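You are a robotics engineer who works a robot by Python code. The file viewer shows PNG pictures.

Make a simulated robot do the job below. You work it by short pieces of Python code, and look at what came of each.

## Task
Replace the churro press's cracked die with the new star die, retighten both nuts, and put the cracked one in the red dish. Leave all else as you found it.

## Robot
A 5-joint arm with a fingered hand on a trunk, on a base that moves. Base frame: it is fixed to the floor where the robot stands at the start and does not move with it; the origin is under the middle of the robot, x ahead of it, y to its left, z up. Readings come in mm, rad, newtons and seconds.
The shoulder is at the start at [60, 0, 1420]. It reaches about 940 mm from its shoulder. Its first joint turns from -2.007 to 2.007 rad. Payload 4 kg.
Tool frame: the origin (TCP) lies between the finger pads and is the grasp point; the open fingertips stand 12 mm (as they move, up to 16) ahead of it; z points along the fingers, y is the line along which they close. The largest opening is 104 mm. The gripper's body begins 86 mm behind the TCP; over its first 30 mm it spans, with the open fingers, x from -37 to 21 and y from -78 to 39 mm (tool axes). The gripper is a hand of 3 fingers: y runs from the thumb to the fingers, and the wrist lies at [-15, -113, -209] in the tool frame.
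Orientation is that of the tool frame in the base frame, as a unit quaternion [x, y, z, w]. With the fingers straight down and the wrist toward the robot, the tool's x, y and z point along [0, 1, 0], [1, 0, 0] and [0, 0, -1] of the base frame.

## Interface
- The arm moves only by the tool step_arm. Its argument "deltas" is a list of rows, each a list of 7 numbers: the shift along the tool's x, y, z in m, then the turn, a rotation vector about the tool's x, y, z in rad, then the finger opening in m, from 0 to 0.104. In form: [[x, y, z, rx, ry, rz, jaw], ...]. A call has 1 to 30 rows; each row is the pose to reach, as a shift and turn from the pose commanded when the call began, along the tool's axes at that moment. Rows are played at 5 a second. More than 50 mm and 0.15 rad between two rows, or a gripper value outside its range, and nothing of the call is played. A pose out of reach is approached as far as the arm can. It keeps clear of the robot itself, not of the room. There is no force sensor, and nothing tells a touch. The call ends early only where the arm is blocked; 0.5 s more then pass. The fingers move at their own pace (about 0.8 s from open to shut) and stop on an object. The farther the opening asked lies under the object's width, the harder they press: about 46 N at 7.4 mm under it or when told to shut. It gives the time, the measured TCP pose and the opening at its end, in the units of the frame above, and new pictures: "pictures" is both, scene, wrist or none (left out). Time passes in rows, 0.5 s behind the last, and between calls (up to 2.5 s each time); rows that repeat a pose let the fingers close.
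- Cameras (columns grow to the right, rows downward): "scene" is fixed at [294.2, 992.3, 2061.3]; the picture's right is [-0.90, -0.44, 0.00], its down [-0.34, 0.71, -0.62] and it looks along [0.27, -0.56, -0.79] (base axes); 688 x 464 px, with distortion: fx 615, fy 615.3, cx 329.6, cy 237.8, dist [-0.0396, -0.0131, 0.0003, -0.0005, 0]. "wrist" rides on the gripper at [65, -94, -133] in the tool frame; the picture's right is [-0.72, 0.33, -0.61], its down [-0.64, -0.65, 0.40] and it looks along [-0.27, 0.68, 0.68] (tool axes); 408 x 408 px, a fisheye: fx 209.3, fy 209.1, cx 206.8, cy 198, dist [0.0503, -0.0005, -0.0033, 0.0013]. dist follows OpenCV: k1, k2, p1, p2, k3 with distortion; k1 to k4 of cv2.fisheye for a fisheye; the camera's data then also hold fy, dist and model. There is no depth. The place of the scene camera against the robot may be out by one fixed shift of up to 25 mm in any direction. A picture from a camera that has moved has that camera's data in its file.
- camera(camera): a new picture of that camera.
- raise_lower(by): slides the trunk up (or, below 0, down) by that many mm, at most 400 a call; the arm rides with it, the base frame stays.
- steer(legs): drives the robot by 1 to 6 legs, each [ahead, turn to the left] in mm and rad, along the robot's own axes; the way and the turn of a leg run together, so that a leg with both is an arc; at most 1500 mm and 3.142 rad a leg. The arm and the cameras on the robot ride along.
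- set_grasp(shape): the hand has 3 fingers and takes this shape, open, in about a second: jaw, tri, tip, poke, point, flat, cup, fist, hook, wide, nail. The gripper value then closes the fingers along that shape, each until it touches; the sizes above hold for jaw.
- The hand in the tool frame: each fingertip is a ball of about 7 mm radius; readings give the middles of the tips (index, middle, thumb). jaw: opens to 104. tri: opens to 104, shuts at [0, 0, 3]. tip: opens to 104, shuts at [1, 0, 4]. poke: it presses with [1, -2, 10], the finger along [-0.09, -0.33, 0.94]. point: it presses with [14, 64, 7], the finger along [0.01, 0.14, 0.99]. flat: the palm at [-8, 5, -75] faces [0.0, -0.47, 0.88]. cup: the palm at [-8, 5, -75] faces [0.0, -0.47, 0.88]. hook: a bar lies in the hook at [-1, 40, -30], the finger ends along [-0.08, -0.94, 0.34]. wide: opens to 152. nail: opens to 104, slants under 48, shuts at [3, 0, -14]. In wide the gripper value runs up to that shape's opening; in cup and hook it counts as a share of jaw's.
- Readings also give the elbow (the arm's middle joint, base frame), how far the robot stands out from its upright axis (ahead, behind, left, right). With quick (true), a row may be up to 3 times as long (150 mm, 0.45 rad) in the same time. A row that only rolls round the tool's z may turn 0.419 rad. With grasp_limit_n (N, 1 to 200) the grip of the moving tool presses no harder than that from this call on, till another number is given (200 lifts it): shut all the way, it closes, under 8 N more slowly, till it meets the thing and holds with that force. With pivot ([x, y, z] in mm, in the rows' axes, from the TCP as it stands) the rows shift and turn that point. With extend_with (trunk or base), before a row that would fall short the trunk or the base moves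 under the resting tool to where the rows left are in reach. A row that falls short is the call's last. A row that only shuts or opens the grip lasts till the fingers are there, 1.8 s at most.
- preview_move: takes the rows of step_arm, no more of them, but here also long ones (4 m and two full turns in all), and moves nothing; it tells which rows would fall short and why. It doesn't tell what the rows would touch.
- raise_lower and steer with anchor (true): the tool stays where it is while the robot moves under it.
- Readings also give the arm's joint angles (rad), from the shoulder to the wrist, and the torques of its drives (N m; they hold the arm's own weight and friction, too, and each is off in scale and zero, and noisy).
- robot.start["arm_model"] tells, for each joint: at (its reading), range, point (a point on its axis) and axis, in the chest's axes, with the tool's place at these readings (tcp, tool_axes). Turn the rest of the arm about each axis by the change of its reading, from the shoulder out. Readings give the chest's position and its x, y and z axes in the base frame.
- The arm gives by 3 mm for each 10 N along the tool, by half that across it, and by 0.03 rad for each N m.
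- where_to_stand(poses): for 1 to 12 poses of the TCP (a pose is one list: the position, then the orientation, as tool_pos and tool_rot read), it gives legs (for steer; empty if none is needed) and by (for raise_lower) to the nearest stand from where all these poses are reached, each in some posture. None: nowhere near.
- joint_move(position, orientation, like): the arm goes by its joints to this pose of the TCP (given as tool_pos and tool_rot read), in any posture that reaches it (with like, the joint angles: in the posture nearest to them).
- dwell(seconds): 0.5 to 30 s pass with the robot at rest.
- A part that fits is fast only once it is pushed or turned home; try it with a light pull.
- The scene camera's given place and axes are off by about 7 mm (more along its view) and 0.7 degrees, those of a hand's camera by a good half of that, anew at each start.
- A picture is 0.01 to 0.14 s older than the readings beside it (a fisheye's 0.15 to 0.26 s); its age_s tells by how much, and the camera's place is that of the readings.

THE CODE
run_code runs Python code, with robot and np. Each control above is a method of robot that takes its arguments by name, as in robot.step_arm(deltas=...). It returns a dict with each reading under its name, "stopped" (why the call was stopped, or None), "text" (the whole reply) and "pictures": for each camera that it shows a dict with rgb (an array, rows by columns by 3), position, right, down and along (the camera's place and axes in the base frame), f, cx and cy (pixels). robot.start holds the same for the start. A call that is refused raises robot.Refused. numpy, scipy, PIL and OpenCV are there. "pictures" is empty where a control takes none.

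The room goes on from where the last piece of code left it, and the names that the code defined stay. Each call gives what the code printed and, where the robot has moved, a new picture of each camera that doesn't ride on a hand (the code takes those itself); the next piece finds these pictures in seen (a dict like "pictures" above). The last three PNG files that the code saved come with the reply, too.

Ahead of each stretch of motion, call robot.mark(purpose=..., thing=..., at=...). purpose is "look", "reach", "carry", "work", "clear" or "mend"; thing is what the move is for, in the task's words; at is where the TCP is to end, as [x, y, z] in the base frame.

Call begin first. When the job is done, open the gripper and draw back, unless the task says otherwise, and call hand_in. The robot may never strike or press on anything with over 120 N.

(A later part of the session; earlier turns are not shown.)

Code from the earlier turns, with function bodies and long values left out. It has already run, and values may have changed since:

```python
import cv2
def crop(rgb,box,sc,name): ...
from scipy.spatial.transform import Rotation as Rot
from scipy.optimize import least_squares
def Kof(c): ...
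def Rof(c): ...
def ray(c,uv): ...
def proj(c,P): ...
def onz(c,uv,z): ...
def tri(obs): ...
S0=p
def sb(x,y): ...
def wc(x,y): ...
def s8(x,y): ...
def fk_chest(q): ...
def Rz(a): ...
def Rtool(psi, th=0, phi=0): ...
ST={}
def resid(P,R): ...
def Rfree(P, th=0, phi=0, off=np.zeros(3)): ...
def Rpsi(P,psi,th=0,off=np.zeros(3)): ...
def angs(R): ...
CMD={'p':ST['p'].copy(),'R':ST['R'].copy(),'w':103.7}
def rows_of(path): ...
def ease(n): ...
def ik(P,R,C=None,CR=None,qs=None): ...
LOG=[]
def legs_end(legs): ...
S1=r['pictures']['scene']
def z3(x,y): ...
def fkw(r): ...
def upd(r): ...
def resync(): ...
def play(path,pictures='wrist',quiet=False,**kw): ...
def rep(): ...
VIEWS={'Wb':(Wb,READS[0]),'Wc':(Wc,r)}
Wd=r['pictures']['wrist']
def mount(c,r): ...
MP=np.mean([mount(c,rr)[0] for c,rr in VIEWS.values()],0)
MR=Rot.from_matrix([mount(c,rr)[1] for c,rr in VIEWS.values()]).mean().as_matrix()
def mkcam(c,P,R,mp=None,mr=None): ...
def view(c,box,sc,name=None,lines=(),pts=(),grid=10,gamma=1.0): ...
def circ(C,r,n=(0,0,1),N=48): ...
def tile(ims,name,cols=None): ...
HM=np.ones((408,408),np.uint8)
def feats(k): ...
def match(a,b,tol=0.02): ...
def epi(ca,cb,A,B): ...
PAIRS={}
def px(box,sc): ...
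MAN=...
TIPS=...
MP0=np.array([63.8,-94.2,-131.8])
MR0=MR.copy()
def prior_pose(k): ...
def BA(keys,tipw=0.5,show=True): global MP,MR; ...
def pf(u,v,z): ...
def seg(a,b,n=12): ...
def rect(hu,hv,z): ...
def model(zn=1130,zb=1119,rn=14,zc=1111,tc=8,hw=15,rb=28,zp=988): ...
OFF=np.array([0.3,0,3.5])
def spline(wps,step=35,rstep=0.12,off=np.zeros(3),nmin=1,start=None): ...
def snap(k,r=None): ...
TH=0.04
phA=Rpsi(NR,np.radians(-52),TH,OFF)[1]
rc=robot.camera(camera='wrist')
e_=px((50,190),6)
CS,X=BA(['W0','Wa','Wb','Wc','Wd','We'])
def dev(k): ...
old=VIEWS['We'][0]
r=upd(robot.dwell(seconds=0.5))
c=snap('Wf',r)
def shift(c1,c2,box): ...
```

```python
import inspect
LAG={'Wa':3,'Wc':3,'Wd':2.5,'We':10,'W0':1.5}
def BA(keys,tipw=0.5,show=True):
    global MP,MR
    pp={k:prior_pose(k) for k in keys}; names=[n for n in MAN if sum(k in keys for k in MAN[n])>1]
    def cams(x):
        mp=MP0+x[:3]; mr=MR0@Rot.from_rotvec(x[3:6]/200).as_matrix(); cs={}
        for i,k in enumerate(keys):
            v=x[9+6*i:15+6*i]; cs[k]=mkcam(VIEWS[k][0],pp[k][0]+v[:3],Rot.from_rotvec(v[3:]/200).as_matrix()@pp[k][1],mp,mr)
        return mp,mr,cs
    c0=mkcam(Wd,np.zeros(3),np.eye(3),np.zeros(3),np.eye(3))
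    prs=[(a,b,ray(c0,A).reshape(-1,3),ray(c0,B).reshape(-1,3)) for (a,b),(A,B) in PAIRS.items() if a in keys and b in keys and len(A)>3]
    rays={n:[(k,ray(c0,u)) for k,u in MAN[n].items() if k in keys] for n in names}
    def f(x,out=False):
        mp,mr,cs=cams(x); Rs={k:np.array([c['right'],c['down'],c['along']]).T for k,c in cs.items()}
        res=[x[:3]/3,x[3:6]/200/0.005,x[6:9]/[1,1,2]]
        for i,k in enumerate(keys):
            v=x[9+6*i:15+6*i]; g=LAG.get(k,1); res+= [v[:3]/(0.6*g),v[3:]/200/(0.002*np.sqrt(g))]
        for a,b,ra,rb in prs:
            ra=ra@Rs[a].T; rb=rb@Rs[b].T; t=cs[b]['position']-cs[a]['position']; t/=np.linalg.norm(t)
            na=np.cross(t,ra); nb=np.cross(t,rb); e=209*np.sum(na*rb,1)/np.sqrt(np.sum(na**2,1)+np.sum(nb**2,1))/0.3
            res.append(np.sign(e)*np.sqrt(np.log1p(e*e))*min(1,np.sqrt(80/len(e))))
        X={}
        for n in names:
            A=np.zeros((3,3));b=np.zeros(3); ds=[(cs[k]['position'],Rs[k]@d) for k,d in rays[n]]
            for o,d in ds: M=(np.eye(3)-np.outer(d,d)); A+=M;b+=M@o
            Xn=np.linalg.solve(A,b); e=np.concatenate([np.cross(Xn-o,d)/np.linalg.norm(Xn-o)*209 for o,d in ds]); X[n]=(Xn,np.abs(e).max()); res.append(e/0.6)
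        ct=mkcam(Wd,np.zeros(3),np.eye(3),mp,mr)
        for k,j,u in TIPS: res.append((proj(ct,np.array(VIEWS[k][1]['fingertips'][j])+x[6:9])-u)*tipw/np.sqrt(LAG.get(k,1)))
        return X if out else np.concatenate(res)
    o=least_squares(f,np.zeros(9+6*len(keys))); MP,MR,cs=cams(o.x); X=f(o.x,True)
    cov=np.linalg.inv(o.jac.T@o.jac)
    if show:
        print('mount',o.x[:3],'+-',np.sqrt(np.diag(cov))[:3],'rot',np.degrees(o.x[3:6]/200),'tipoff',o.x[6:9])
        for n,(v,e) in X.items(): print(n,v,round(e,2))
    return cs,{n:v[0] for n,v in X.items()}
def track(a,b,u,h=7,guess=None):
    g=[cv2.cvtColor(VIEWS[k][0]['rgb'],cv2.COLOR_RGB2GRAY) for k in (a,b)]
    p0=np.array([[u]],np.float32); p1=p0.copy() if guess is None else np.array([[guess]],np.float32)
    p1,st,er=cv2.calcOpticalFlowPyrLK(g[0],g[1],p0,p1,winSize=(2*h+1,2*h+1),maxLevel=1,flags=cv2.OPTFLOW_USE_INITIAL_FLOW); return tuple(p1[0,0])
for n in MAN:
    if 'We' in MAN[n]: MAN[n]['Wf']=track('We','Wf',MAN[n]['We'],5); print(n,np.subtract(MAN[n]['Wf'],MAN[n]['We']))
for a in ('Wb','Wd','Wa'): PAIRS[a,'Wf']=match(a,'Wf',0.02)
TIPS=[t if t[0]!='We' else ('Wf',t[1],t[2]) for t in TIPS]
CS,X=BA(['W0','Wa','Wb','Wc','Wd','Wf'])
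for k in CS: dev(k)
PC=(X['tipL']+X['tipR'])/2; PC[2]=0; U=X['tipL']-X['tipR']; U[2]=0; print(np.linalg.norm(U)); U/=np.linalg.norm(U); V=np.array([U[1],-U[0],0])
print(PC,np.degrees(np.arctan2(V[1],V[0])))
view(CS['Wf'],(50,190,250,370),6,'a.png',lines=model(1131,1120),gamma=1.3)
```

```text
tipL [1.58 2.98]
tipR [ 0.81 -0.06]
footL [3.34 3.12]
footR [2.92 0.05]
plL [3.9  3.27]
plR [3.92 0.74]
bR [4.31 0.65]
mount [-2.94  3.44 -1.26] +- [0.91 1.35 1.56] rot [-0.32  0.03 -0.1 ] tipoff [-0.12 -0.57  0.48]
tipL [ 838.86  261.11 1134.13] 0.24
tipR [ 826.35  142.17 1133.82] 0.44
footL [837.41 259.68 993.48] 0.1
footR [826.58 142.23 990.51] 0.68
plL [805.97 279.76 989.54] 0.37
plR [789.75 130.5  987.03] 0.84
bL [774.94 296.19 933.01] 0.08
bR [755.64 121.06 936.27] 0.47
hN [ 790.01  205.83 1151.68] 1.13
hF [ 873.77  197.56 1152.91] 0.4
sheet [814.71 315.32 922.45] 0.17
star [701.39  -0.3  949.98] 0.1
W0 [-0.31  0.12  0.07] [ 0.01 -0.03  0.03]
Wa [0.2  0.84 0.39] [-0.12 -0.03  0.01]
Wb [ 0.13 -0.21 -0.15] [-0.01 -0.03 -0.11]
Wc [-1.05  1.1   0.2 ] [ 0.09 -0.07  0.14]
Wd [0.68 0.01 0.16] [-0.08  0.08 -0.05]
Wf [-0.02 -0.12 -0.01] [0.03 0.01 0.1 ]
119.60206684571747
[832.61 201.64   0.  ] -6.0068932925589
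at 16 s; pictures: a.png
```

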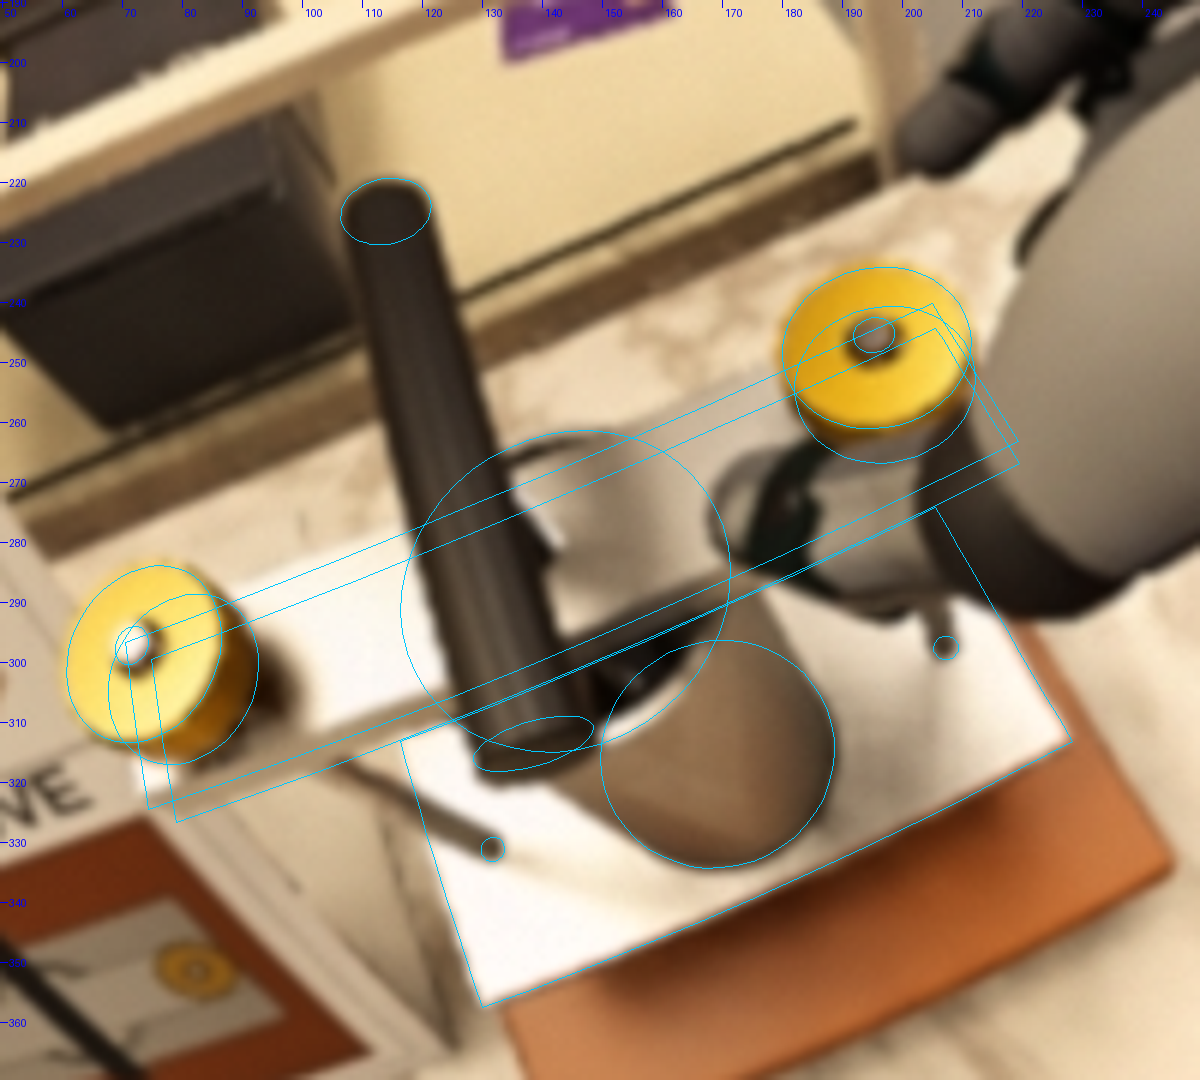

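```python
NR=pf(-59.9,0,1125.8); NL=pf(59.9,0,1125.8); print(NR,NL)
robot.mark(purpose='reach',thing='right nut',at=[float(x) for x in NR])
path=spline([(NR,TH,phA,44)],off=OFF,step=7)
path+=[(path[-1][0],path[-1][1],0)]
r=play(path,grasp_limit_n=22); print(r['fingertips']); c=snap('Wg'); view(c,(50,170,260,370),6,'a.png',lines=model(1131,1120,zc=1112,hw=14),gamma=1.0)
```

```text
[ 826.34  142.07 1125.8 ] [ 838.87  261.21 1125.8 ]
t 18.2 p [ 823.3  139.2 1129.6] err [-1.01 -1.17  1.49] fkerr [-1.94  0.46 -0.02] roterr [ 0.19  0.2  -0.08] ang [-52.13   2.57  43.92] w 25.8 tq [-0.19, -15.56, -3.15, -1.03, -0.07]
[[1.1, 19.7, 4.3], [-9.1, -3.9, -51.6], [-0.2, -21.3, 3.5]]
at 18 s; pictures: scene, a.png
```

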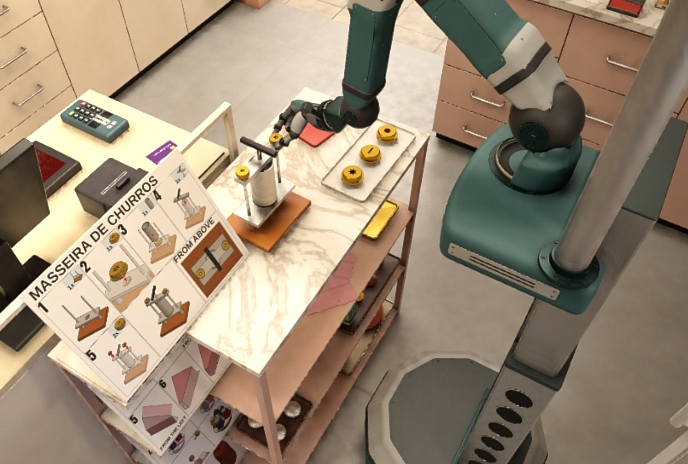

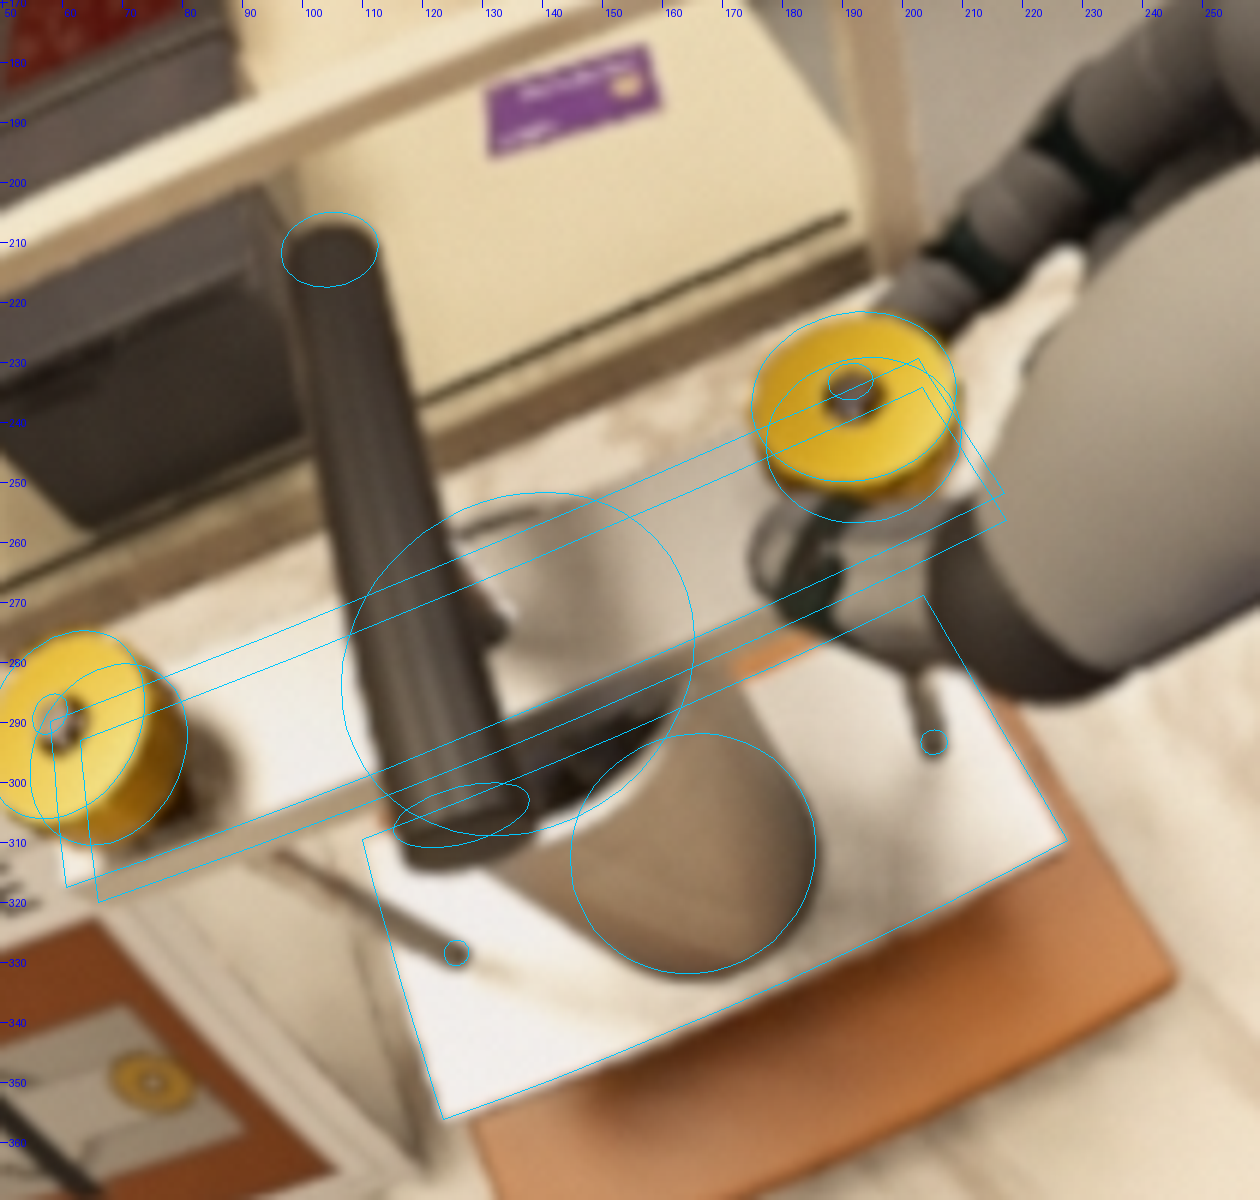

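```python
phB=Rpsi(NR,np.radians(14),TH,OFF)[1]
robot.mark(purpose='work',thing='right nut: loosen',at=[float(x) for x in NR])
path=spline([(NR+[0,0,0.5],TH,phB,0)],off=OFF); print(len(path))
path+=[path[-1]]
r=play(path); print(r['fingertips']); c=snap('Wh'); view(c,(50,130,290,370),5,'a.png',lines=model(1131,1120,zc=1112,hw=14),gamma=1.0)
```

```text
15
t 21.6 p [ 827.3  144.9 1128.7] err [ 0.95  2.3  -1.07] fkerr [ 0.    1.07 -0.92] roterr [ 0.16 -0.22 -0.01] ang [ 13.99   2.04 -13.25] w 23.0 tq [2.24, -17.89, -6.04, -0.97, -0.28]
[[-0.5, 16.8, 3.0], [-9.4, -3.5, -59.2], [-2.6, -20.3, 2.2]]
at 22 s; pictures: scene, a.png
```

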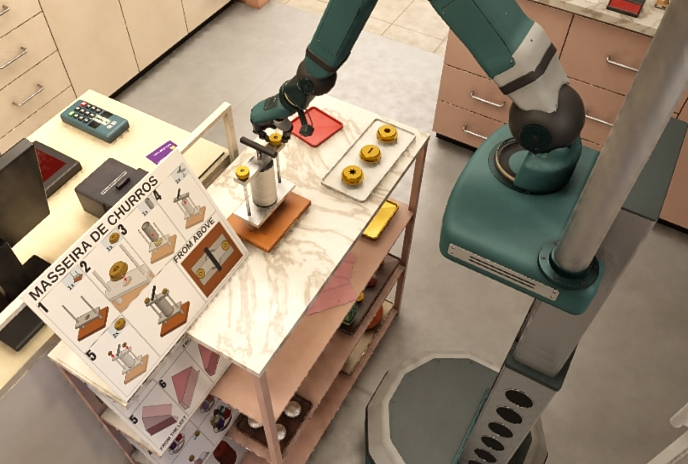

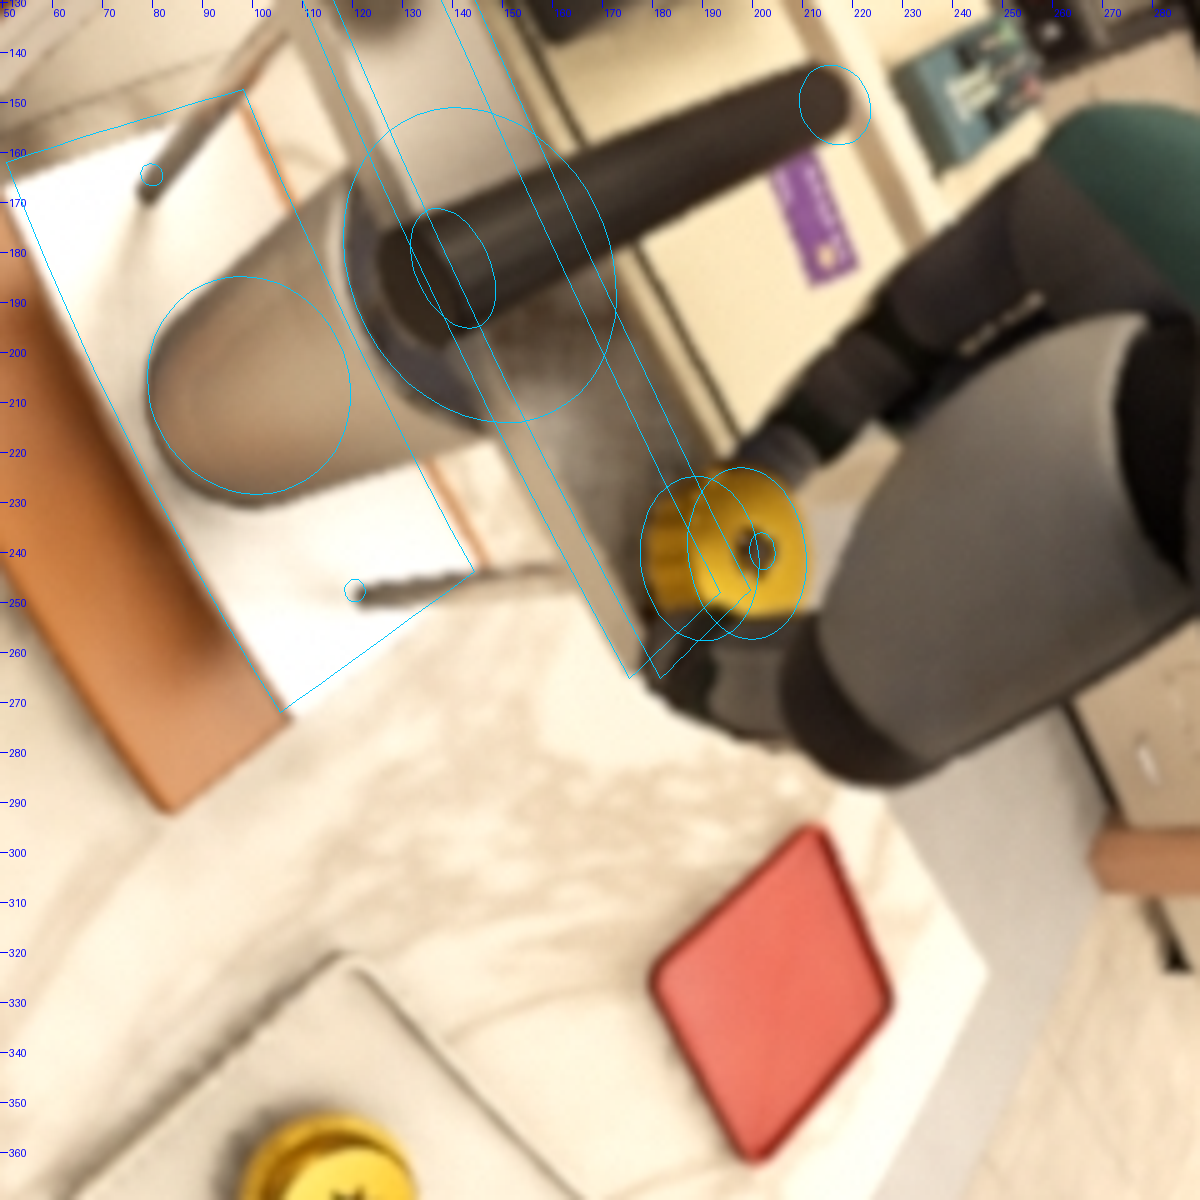

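```python
Sn=seen['scene'] if 'scene' in seen else None
Sn=robot.camera(camera='scene')['pictures']['scene']
b=(225,105,320,260)
tile([view(S1,b,7),view(Sn,b,7)],'a.png')
for bx in [(255,225,290,256),(290,190,316,220),(232,162,254,184),(228,205,260,232),(335,160,370,190)]: print(bx,shift(S1,Sn,bx))
F=ST['p']+np.array(ST['r']['fingertips'])@ST['R'].T; print(F)
view(CS['Wh'],(165,200,235,290),14,'b.png',lines=[circ(F[j],7,F[j]-CS['Wh']['position']) for j in (0,2)],gamma=0.6)
```

```text
(255, 225, 290, 256) (array([ 0.02, -0.04], dtype=float32), 0.9964804150957562)
(290, 190, 316, 220) (array([-0.  , -0.03], dtype=float32), 0.9991781850655088)
(232, 162, 254, 184) (array([-0.15,  0.18], dtype=float32), 0.9620936231230215)
(228, 205, 260, 232) (array([0.03, 0.04], dtype=float32), 0.9979904425655269)
(335, 160, 370, 190) (array([-0.04,  0.03], dtype=float32), 0.9881364422676147)
[[ 843.78  147.8  1125.3 ]
 [ 824.91  148.86 1188.57]
 [ 808.3   137.04 1127.88]]
at 22 s; pictures: a.png, b.png
```

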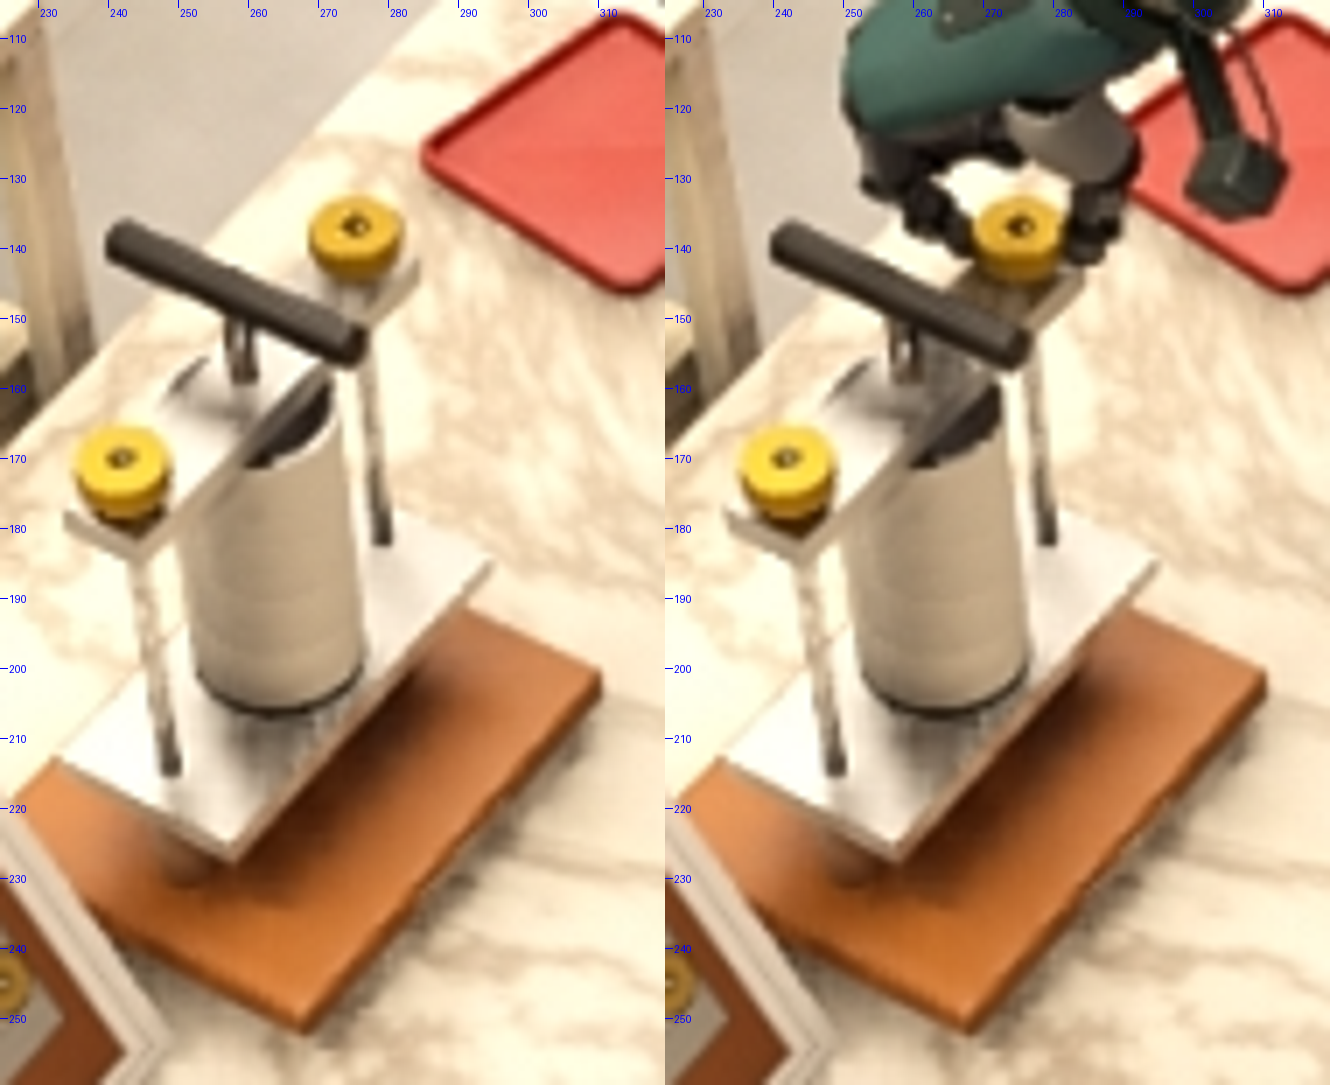

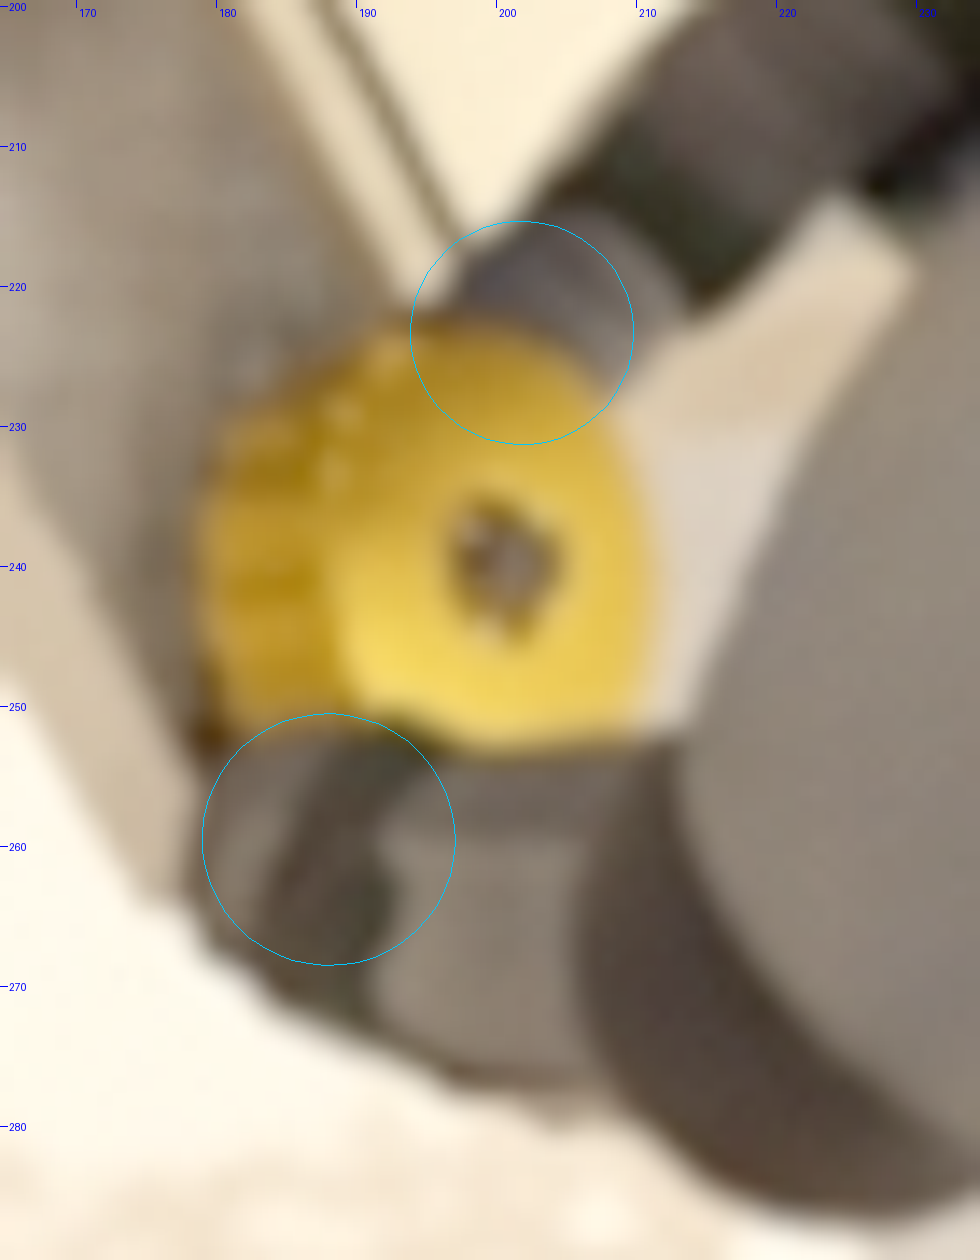

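```python
def hold(w,n=1): return [(CMD['p'].copy(),CMD['R'].copy(),w)]*n
def regrip_path(C,ph,wopen=42,start=None):
    _,th,p0=angs(CMD['R']); c0=CMD['p']+CMD['R']@OFF
    path=hold(wopen)+spline([(C,TH,ph,wopen)],off=OFF,rstep=0.135,start=(c0,th,p0,wopen))
    return path+[(path[-1][0],path[-1][1],0)]
r=play(regrip_path(NR+[0,0,0.5],phA)); print(r['fingertips']); c=snap('Wi')
b=(165,205,225,275)
tile([view(CS['Wg'],b,10),view(CS['Wi'],b,10)],'a.png')
for bx in [(176,222,208,250),(100,200,125,240),(150,310,190,340),(50,275,85,310)]: print(bx,shift(CS['Wg'],CS['Wi'],bx))
```

```text
t 27.3 p [ 823.7  139.9 1130.1] err [-0.61 -0.47  1.49] fkerr [ 0.14 -0.94  0.61] roterr [ 0.22 -0.06 -0.22] ang [-52.26   2.43  44.14] w 24.0 tq [-1.43, -15.19, -2.8, -0.63, -0.03]
[[-0.4, 17.3, 4.5], [-8.9, -3.5, -52.7], [0.4, -21.5, 2.7]]
(176, 222, 208, 250) (array([-1.04,  0.43], dtype=float32), 0.9447920761819555)
(100, 200, 125, 240) (array([-2.24,  1.1 ], dtype=float32), 0.9959004458691536)
(150, 310, 190, 340) (array([-0.3 ,  0.81], dtype=float32), 0.9726018772290573)
(50, 275, 85, 310) (array([-1.  ,  1.14], dtype=float32), 0.9905549746027632)
at 27 s; pictures: scene, a.png
```

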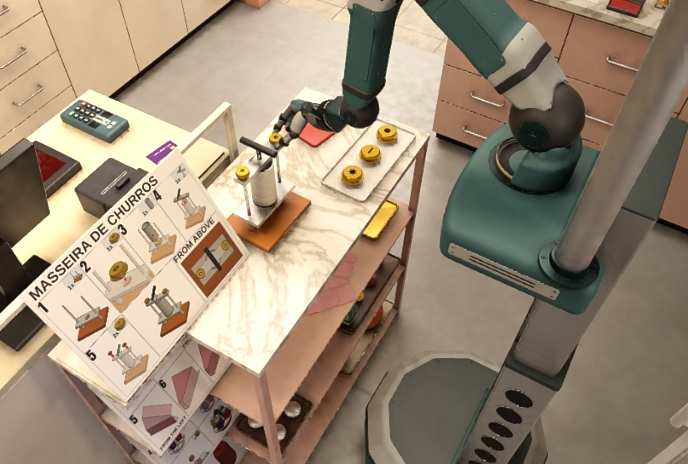

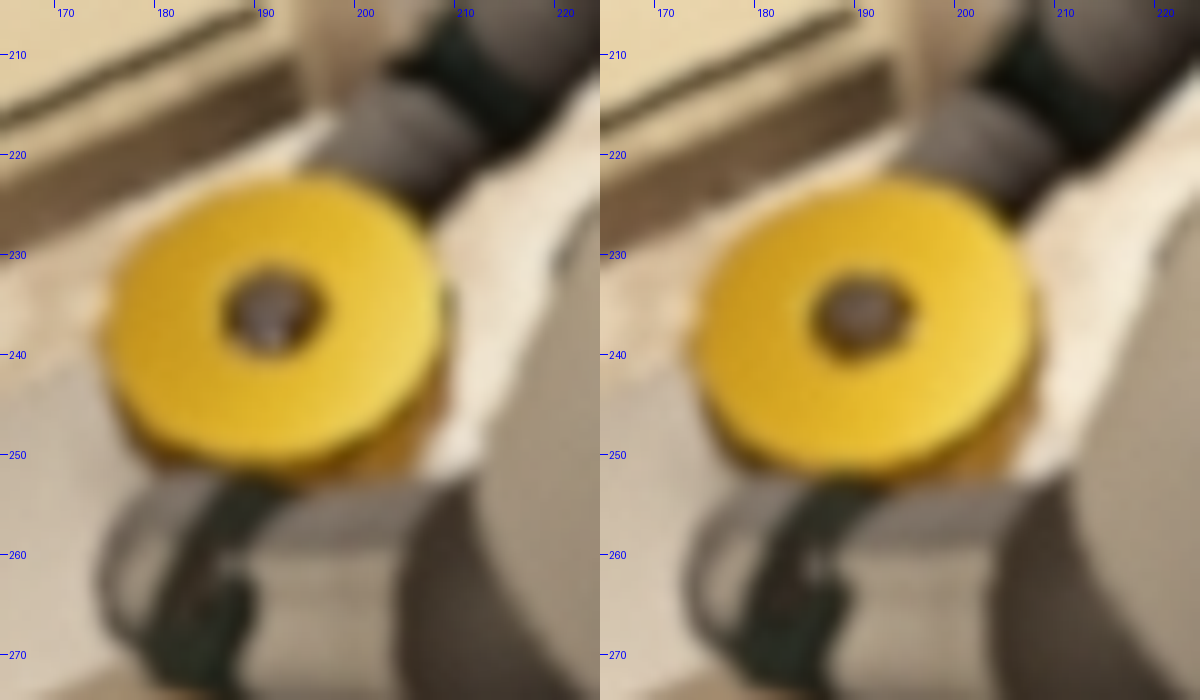

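```python
NR[0]-=0.8
def stroke_path(C,ph): return spline([(C,TH,ph,0)],off=OFF,rstep=0.135)
def ycen(c,P,h=9):
    u=proj(c,P) if len(P)==3 else P; x0,y0=int(u[0])-h,int(u[1])-h; a=c['rgb'][y0:y0+2*h+1,x0:x0+2*h+1].astype(float)
    sat=(a[...,1]-a[...,2])/(a[...,0]+20); m=np.clip((sat-0.25)/0.25,0,1); yy,xx=np.mgrid[:2*h+1,:2*h+1]
    return np.array([x0+(m*xx).sum()/m.sum(),y0+(m*yy).sum()/m.sum(),m.sum()])
def scene(): return robot.camera(camera='scene')['pictures']['scene']
print(ycen(S1,(275,138)),ycen(scene(),(275,138)))
zr=0.5
for i in range(2):
    zr+=0.6
    r=play(stroke_path(NR+[0,0,zr],phB)); print(r['fingertips']); snap('h%d'%i)
    r=play(regrip_path(NR+[0,0,zr],phA)); print(r['fingertips'],ycen(scene(),(275,138))); c=snap('Wj')
b=(165,205,225,275)
tile([view(CS['Wi'],b,10),view(CS['Wj'],b,10),view(CS['Wh'],b,10),view(CS['h1'],b,10)],'a.png',2)
for bx in [(176,222,208,250),(100,200,125,240),(150,310,190,340),(50,275,85,310)]: print(bx,shift(CS['Wi'],CS['Wj'],bx))
```

```text
[275.21 138.71 101.03] [274.73 137.68  81.83]
t 30.9 p [ 830.2  137.7 1131.4] err [ 4.65 -4.9   1.03] fkerr [ 3.78 -2.38  2.19] roterr [ 0.07 -0.78 -0.52] ang [ 13.47   1.52 -13.47] w 25.3 tq [-6.1, -10.62, 1.43, 2.82, 0.01]
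[[13.0, 14.8, 3.3], [-7.6, -2.4, -58.3], [-1.6, -19.4, 2.1]]
t 36.8 p [ 824.4  138.6 1131.6] err [ 0.89 -1.77  2.39] fkerr [-0.18 -1.09  0.6 ] roterr [ 0.01 -0.24 -0.2 ] ang [-52.26   2.15  44.16] w 22.4 tq [1.78, -15.93, -3.28, -1.08, 0.07]
[[0.8, 18.7, 4.3], [-8.9, -4.0, -53.2], [1.0, -19.7, 3.1]] [274.62 137.4   77.8 ]
t 40.3 p [ 826.5  142.7 1131.4] err [0.95 0.1  0.43] fkerr [ 0.76 -0.46  0.04] roterr [ 0.06 -0.15 -0.08] ang [ 13.91   2.13 -13.33] w 22.1 tq [-0.47, -15.69, -5.39, -0.44, 0.01]
[[0.8, 16.5, 4.1], [-8.6, -2.1, -58.3], [0.1, -18.5, 2.6]]
t 45.9 p [ 823.8  139.4 1130.4] err [ 0.29 -0.97  0.59] fkerr [ 0.   -0.07  0.85] roterr [-0.04 -0.04  0.07] ang [-51.99   2.24  43.97] w 26.0 tq [-0.02, -15.98, -3.64, -1.06, -0.07]
[[1.6, 19.1, 3.9], [-7.3, -4.2, -49.3], [-0.3, -20.0, 2.3]] [274.74 137.46  83.54]
(176, 222, 208, 250) (array([ 1.01, -0.59], dtype=float32), 0.9819729921915256)
(100, 200, 125, 240) (array([ 2.18, -0.58], dtype=float32), 0.9925275012333264)
(150, 310, 190, 340) (array([-0.05, -0.85], dtype=float32), 0.993414822961926)
(50, 275, 85, 310) (array([ 1.63, -1.6 ], dtype=float32), 0.9932230791675255)
at 46 s; pictures: scene, a.png
```

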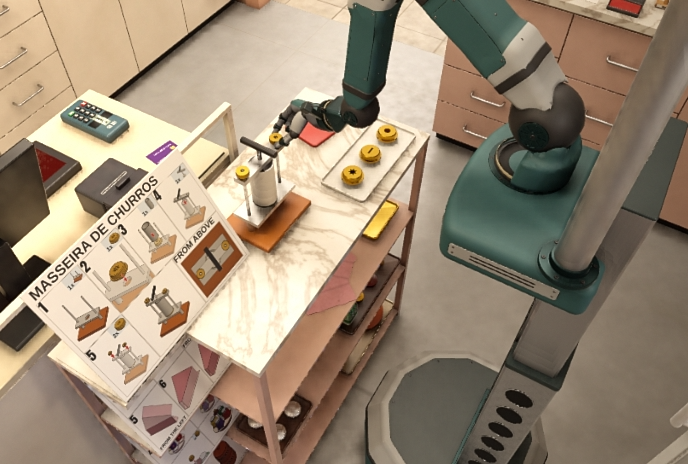

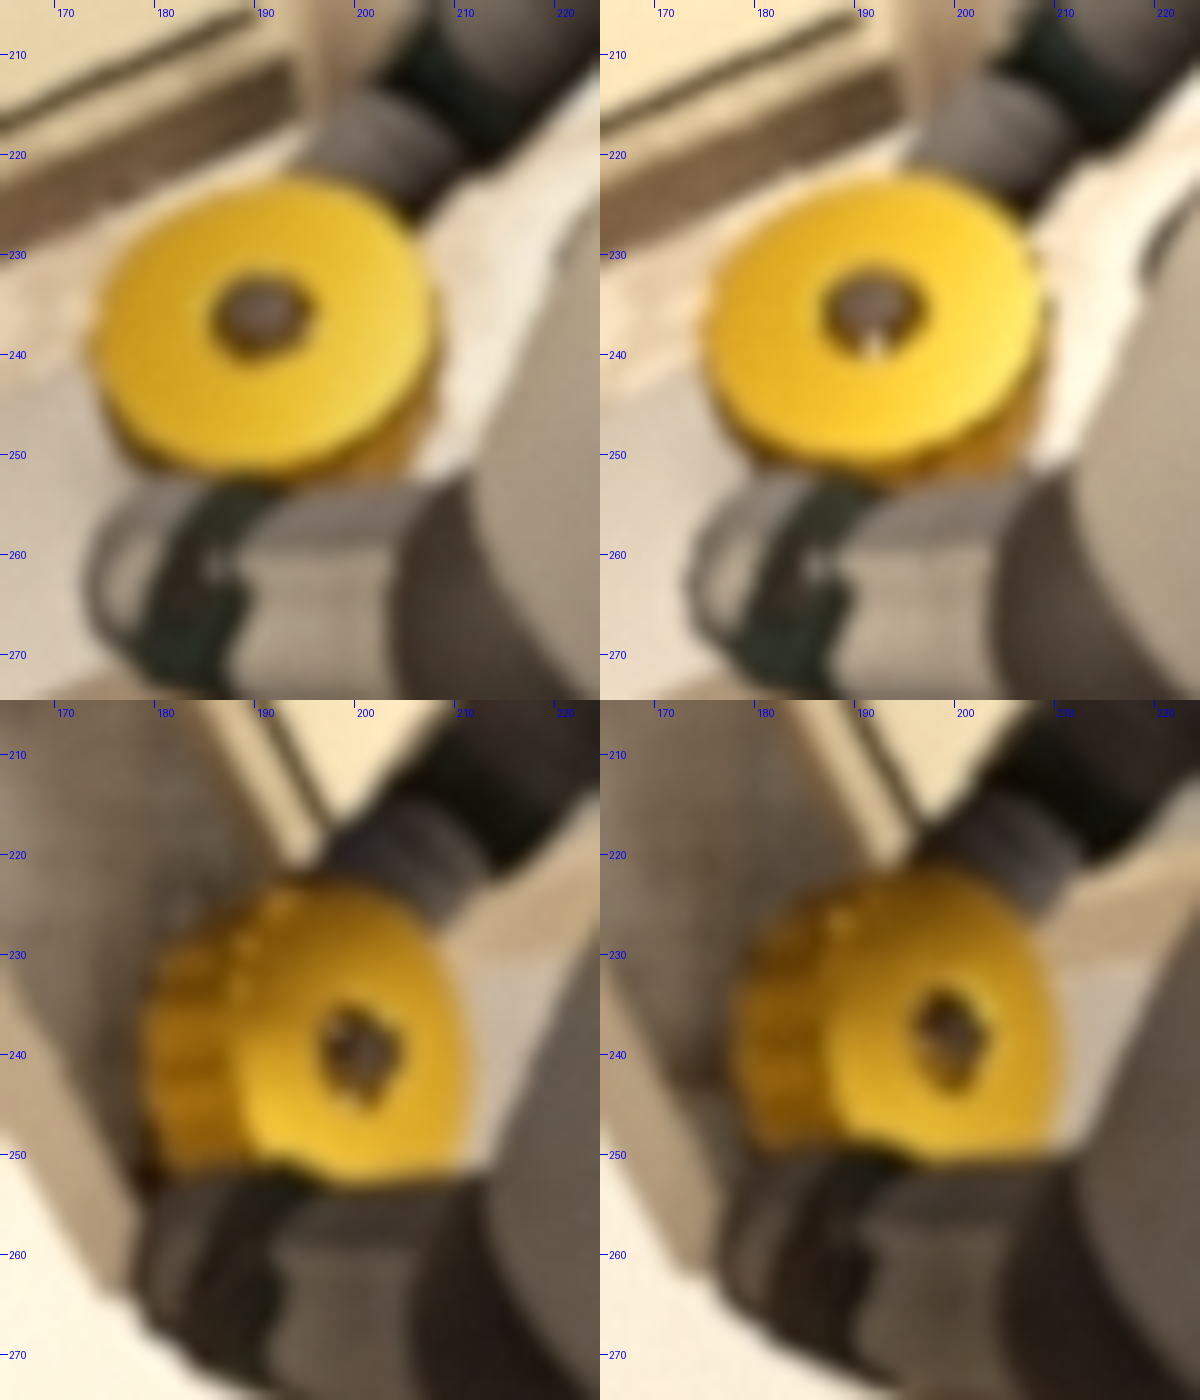

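```python
from scipy.ndimage import map_coordinates, gaussian_filter
def fit_ellipse_edge(c,C,r,n=(0,0,1),chan=None,arc=None,w=3.0):
    # edge points near the projected circle, by the steepest step along the normal
    P=circ(C,r,n,72)[:-1]; u=proj(c,P); t=np.roll(u,-1,0)-np.roll(u,1,0); nn=np.c_[t[:,1],-t[:,0]]; nn/=np.linalg.norm(nn,axis=1)[:,None]
    if np.mean(np.sum(nn*(u-u.mean(0)),1))<0: nn=-nn
    a=c['rgb'].astype(float); img=(a[...,0]+a[...,1])/2-a[...,2] if chan is None else chan(a)
    ss=np.arange(-w,w+.01,0.1); out=[]
    for ui,ni in zip(u,nn):
        q=ui+ss[:,None]*ni; v=map_coordinates(img,[q[:,1],q[:,0]],order=3); g=-np.gradient(v,ss); j=np.argmax(g)
        if 2<j<len(ss)-3: out.append([*q[j],g[j]])
    return np.array(out)
tile([view(CS[k],(110,130,290,310),4,gamma=0.7) for k in ('Wh','h0','h1')],'a.png')
tile([view(CS[k],(175,215,220,265),10,gamma=0.7) for k in ('Wg','Wi','Wj','Wh','h0','h1')],'b.png',3)
```

```text
at 46 s; pictures: b.png
```

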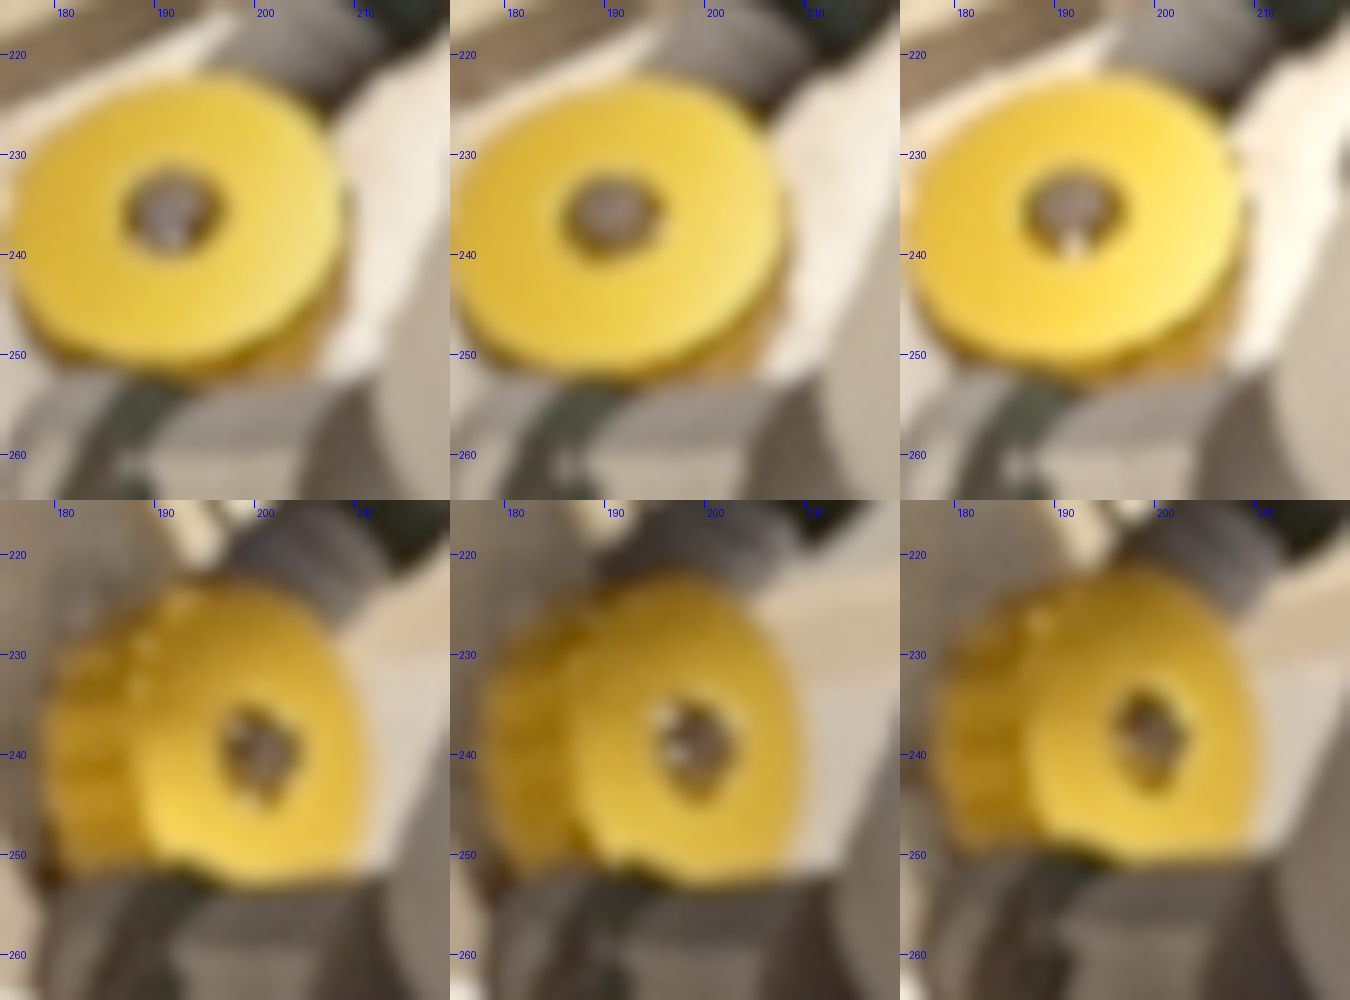

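```python
def lk(c1,c2,u1,guess,h=6):
    g=[cv2.cvtColor(c['rgb'],cv2.COLOR_RGB2GRAY).astype(np.float32) for c in (c1,c2)]
    g=[np.clip(128+50*(x-gaussian_filter(x,6))/(np.sqrt(gaussian_filter((x-gaussian_filter(x,6))**2,8))+6),0,255).astype(np.uint8) for x in g]
    p0=np.array(u1,np.float32).reshape(-1,1,2); p1=np.array(guess,np.float32).reshape(-1,1,2).copy()
    p1,st,er=cv2.calcOpticalFlowPyrLK(g[0],g[1],p0,p1,winSize=(2*h+1,2*h+1),maxLevel=1,flags=cv2.OPTFLOW_USE_INITIAL_FLOW,criteria=(3,50,0.001))
    return p1[:,0],st[:,0]>0
def static_pts():
    return np.array([pf(60,0,989),pf(-60,0,989),pf(75,-35,988),pf(-75,-35,988),X['bL'],X['bR'],pf(0,-44,1152),pf(0,44,1152),pf(60,0,1132),pf(75,-14,1111),X['sheet'],X['star'],pf(0,-28,990),pf(24,-14,1103),pf(-24,-14,1103)])
def moved(c,v):
    d=dict(c); M=Rot.from_rotvec(v[3:]/200).as_matrix()@Rof(c); d.update(position=c['position']+v[:3],right=M[:,0],down=M[:,1],along=M[:,2]); return d
def refine(k,ref,pts=None):
    c1,c2=CS[ref],mkcam(VIEWS[k][0],*prior_pose(k)); P=static_pts() if pts is None else np.array(pts); u1=proj(c1,P)
    ok=np.array([10<u[0]<398 and 10<u[1]<398 and HM[int(u[1]),int(u[0])]>0 for u in u1]); P=P[ok];u1=u1[ok]
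    u2,st=lk(c1,c2,u1,proj(c2,P))
    uf=cv2.goodFeaturesToTrack(cv2.cvtColor(c1['rgb'],cv2.COLOR_RGB2GRAY),40,0.05,14,mask=HM*(np.mgrid[:408,:408][0]<110).astype(np.uint8))[:,0]
    rf=ray(c1,uf); kk=rf[:,2]>-0.55; uf=uf[kk]; Pf=c1['position']+rf[kk]*1500; uf2,stf=lk(c1,c2,uf,proj(c2,Pf))
    PP=np.vstack([P[st],Pf[stf]]); UU=np.vstack([u2[st],uf2[stf]]); wt=np.r_[np.ones(st.sum()),0.4*np.ones(stf.sum())][:,None]
    o=least_squares(lambda v:np.r_[((proj(moved(c2,v),PP)-UU)*wt).ravel()/0.2,v/3],np.zeros(6),loss='soft_l1')
    CS[k]=moved(c2,o.x); return o.x,np.median(np.abs(o.fun[:2*st.sum()]))*0.2,int(st.sum())
def yshift(c1,c2,box):
    g=[]
    for x in (c1,c2):
        a=x['rgb'][box[1]:box[3],box[0]:box[2]].astype(np.float32); g.append(((a[...,1]-a[...,2])/(a[...,0]+25)).astype(np.float32))
    w=np.eye(2,3,dtype=np.float32); cc,w=cv2.findTransformECC(g[0],g[1],w,cv2.MOTION_TRANSLATION,(3,100,1e-5),None,1); return w[:,2]
def rise(k,ref,C,box):
    o=refine(k,ref); d=yshift(CS[ref],CS[k],box); tgt=proj(CS[ref],C)+d
    s_=least_squares(lambda z:proj(CS[k],C+[0,0,z[0]])-tgt,[0.]); print(k,'rise',s_.x.round(2),'res',s_.fun,'pose',o[0][:3],round(o[1],2),o[2]); return s_.x[0]
CT=pf(-60,0,1131)
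print(refine('Wg','Wf'))
for k in ('Wi','Wj'): rise(k,'Wg',CT,(170,217,213,251))
for k in ('h0','h1'): rise(k,'Wh',CT,(174,218,214,250))
tile([view(CS[k],(150,140,300,300),3,gamma=0.7) for k in ('Wh','h0','h1')],'a.png')
```

```text
(array([-0.4 ,  0.26,  1.16, -0.47, -1.01,  0.2 ]), np.float64(0.2420753468447714), 12)
Wi rise [0.23] res [-0.55  0.13] pose [-1.   -1.57  0.09] 0.14 12
Wj rise [0.94] res [-0.81  0.18] pose [-1.19 -0.69  1.07] 0.1 12
h0 rise [1.79] res [-0.07 -0.66] pose [-3.05  1.18 -1.65] 0.51 15
h1 rise [0.77] res [0.02 0.21] pose [-1.37 -0.28 -2.17] 0.08 15
at 46 s; pictures: a.png
```

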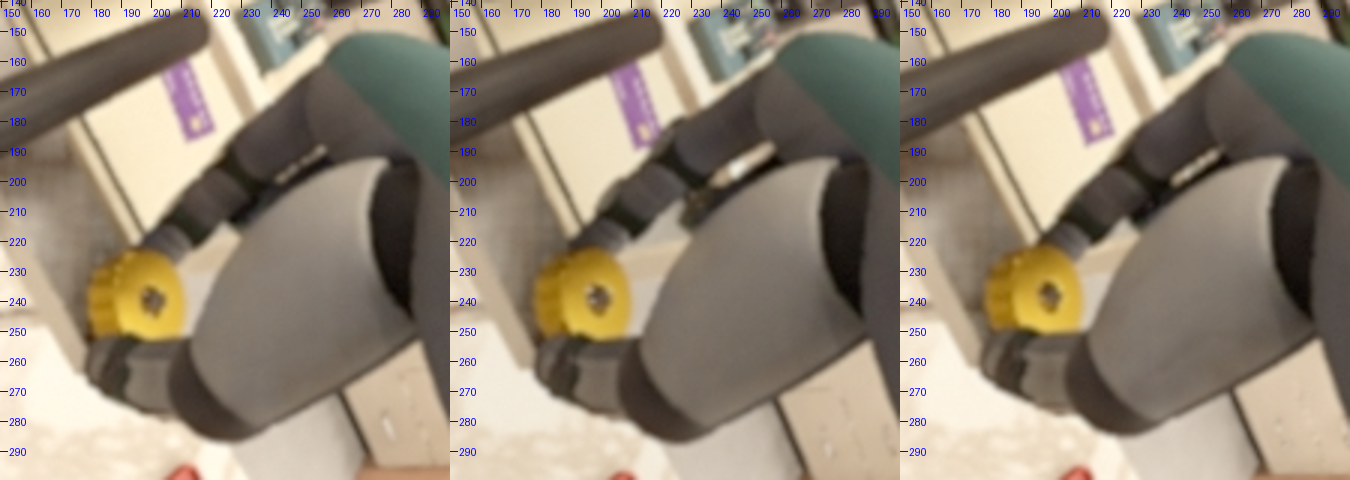

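```python
sc_obs=[(X['tipL'],s8(179,399)),(X['tipR'],s8(447,134)),(pf(60,0,989),s8(235,765)),(pf(-60,0,989),s8(477,498)),(pf(-75,-35,988),s8(603,522)),(pf(75,-35,988),s8(305,850)),(pf(75,35,988),s8(105,745)),(X['bR'],s8(727,648)),(X['bL'],s8(388,1045)),(X['star'],sb(713,407))]
c6=px((250,0),6); rb_=VIEWS['Wb'][1]; Pb,Rb=prior_pose('Wb')
sc_obs+=[(Pb+Rb@np.array(rb_['fingertips'][0]),c6(158,548)),(Pb+Rb@np.array(rb_['fingertips'][2]),c6(464,657))]
o=least_squares(lambda v:np.r_[(proj(moved(S0,v),[a for a,b in sc_obs])-np.array([b for a,b in sc_obs])).ravel()/0.4,v[:3]/15,v[3:]/200/0.012],np.zeros(6))
print(o.x,(o.fun[:-6]*0.4).reshape(-1,2).T); SV=o.x
def scene(): return moved(robot.camera(camera='scene')['pictures']['scene'],SV)
SC=moved(S1,SV)
tile([view(SC,(262,50,312,105),11,gamma=0.6),view(CS['Wb'],(198,150,278,215),8,gamma=0.6)],'a.png')
```

```text
[-11.54  -2.96  -6.11   0.55   0.57  -0.18] [[ 0.08 -0.31  0.09  0.14  0.21 -0.03  0.06  0.01 -0.13 -0.32  0.72 -0.51]
 [ 0.33  0.13 -0.4   0.09 -0.81 -0.02  0.42 -0.02  0.42  0.22 -0.43  0.08]]
at 46 s; pictures: a.png
```

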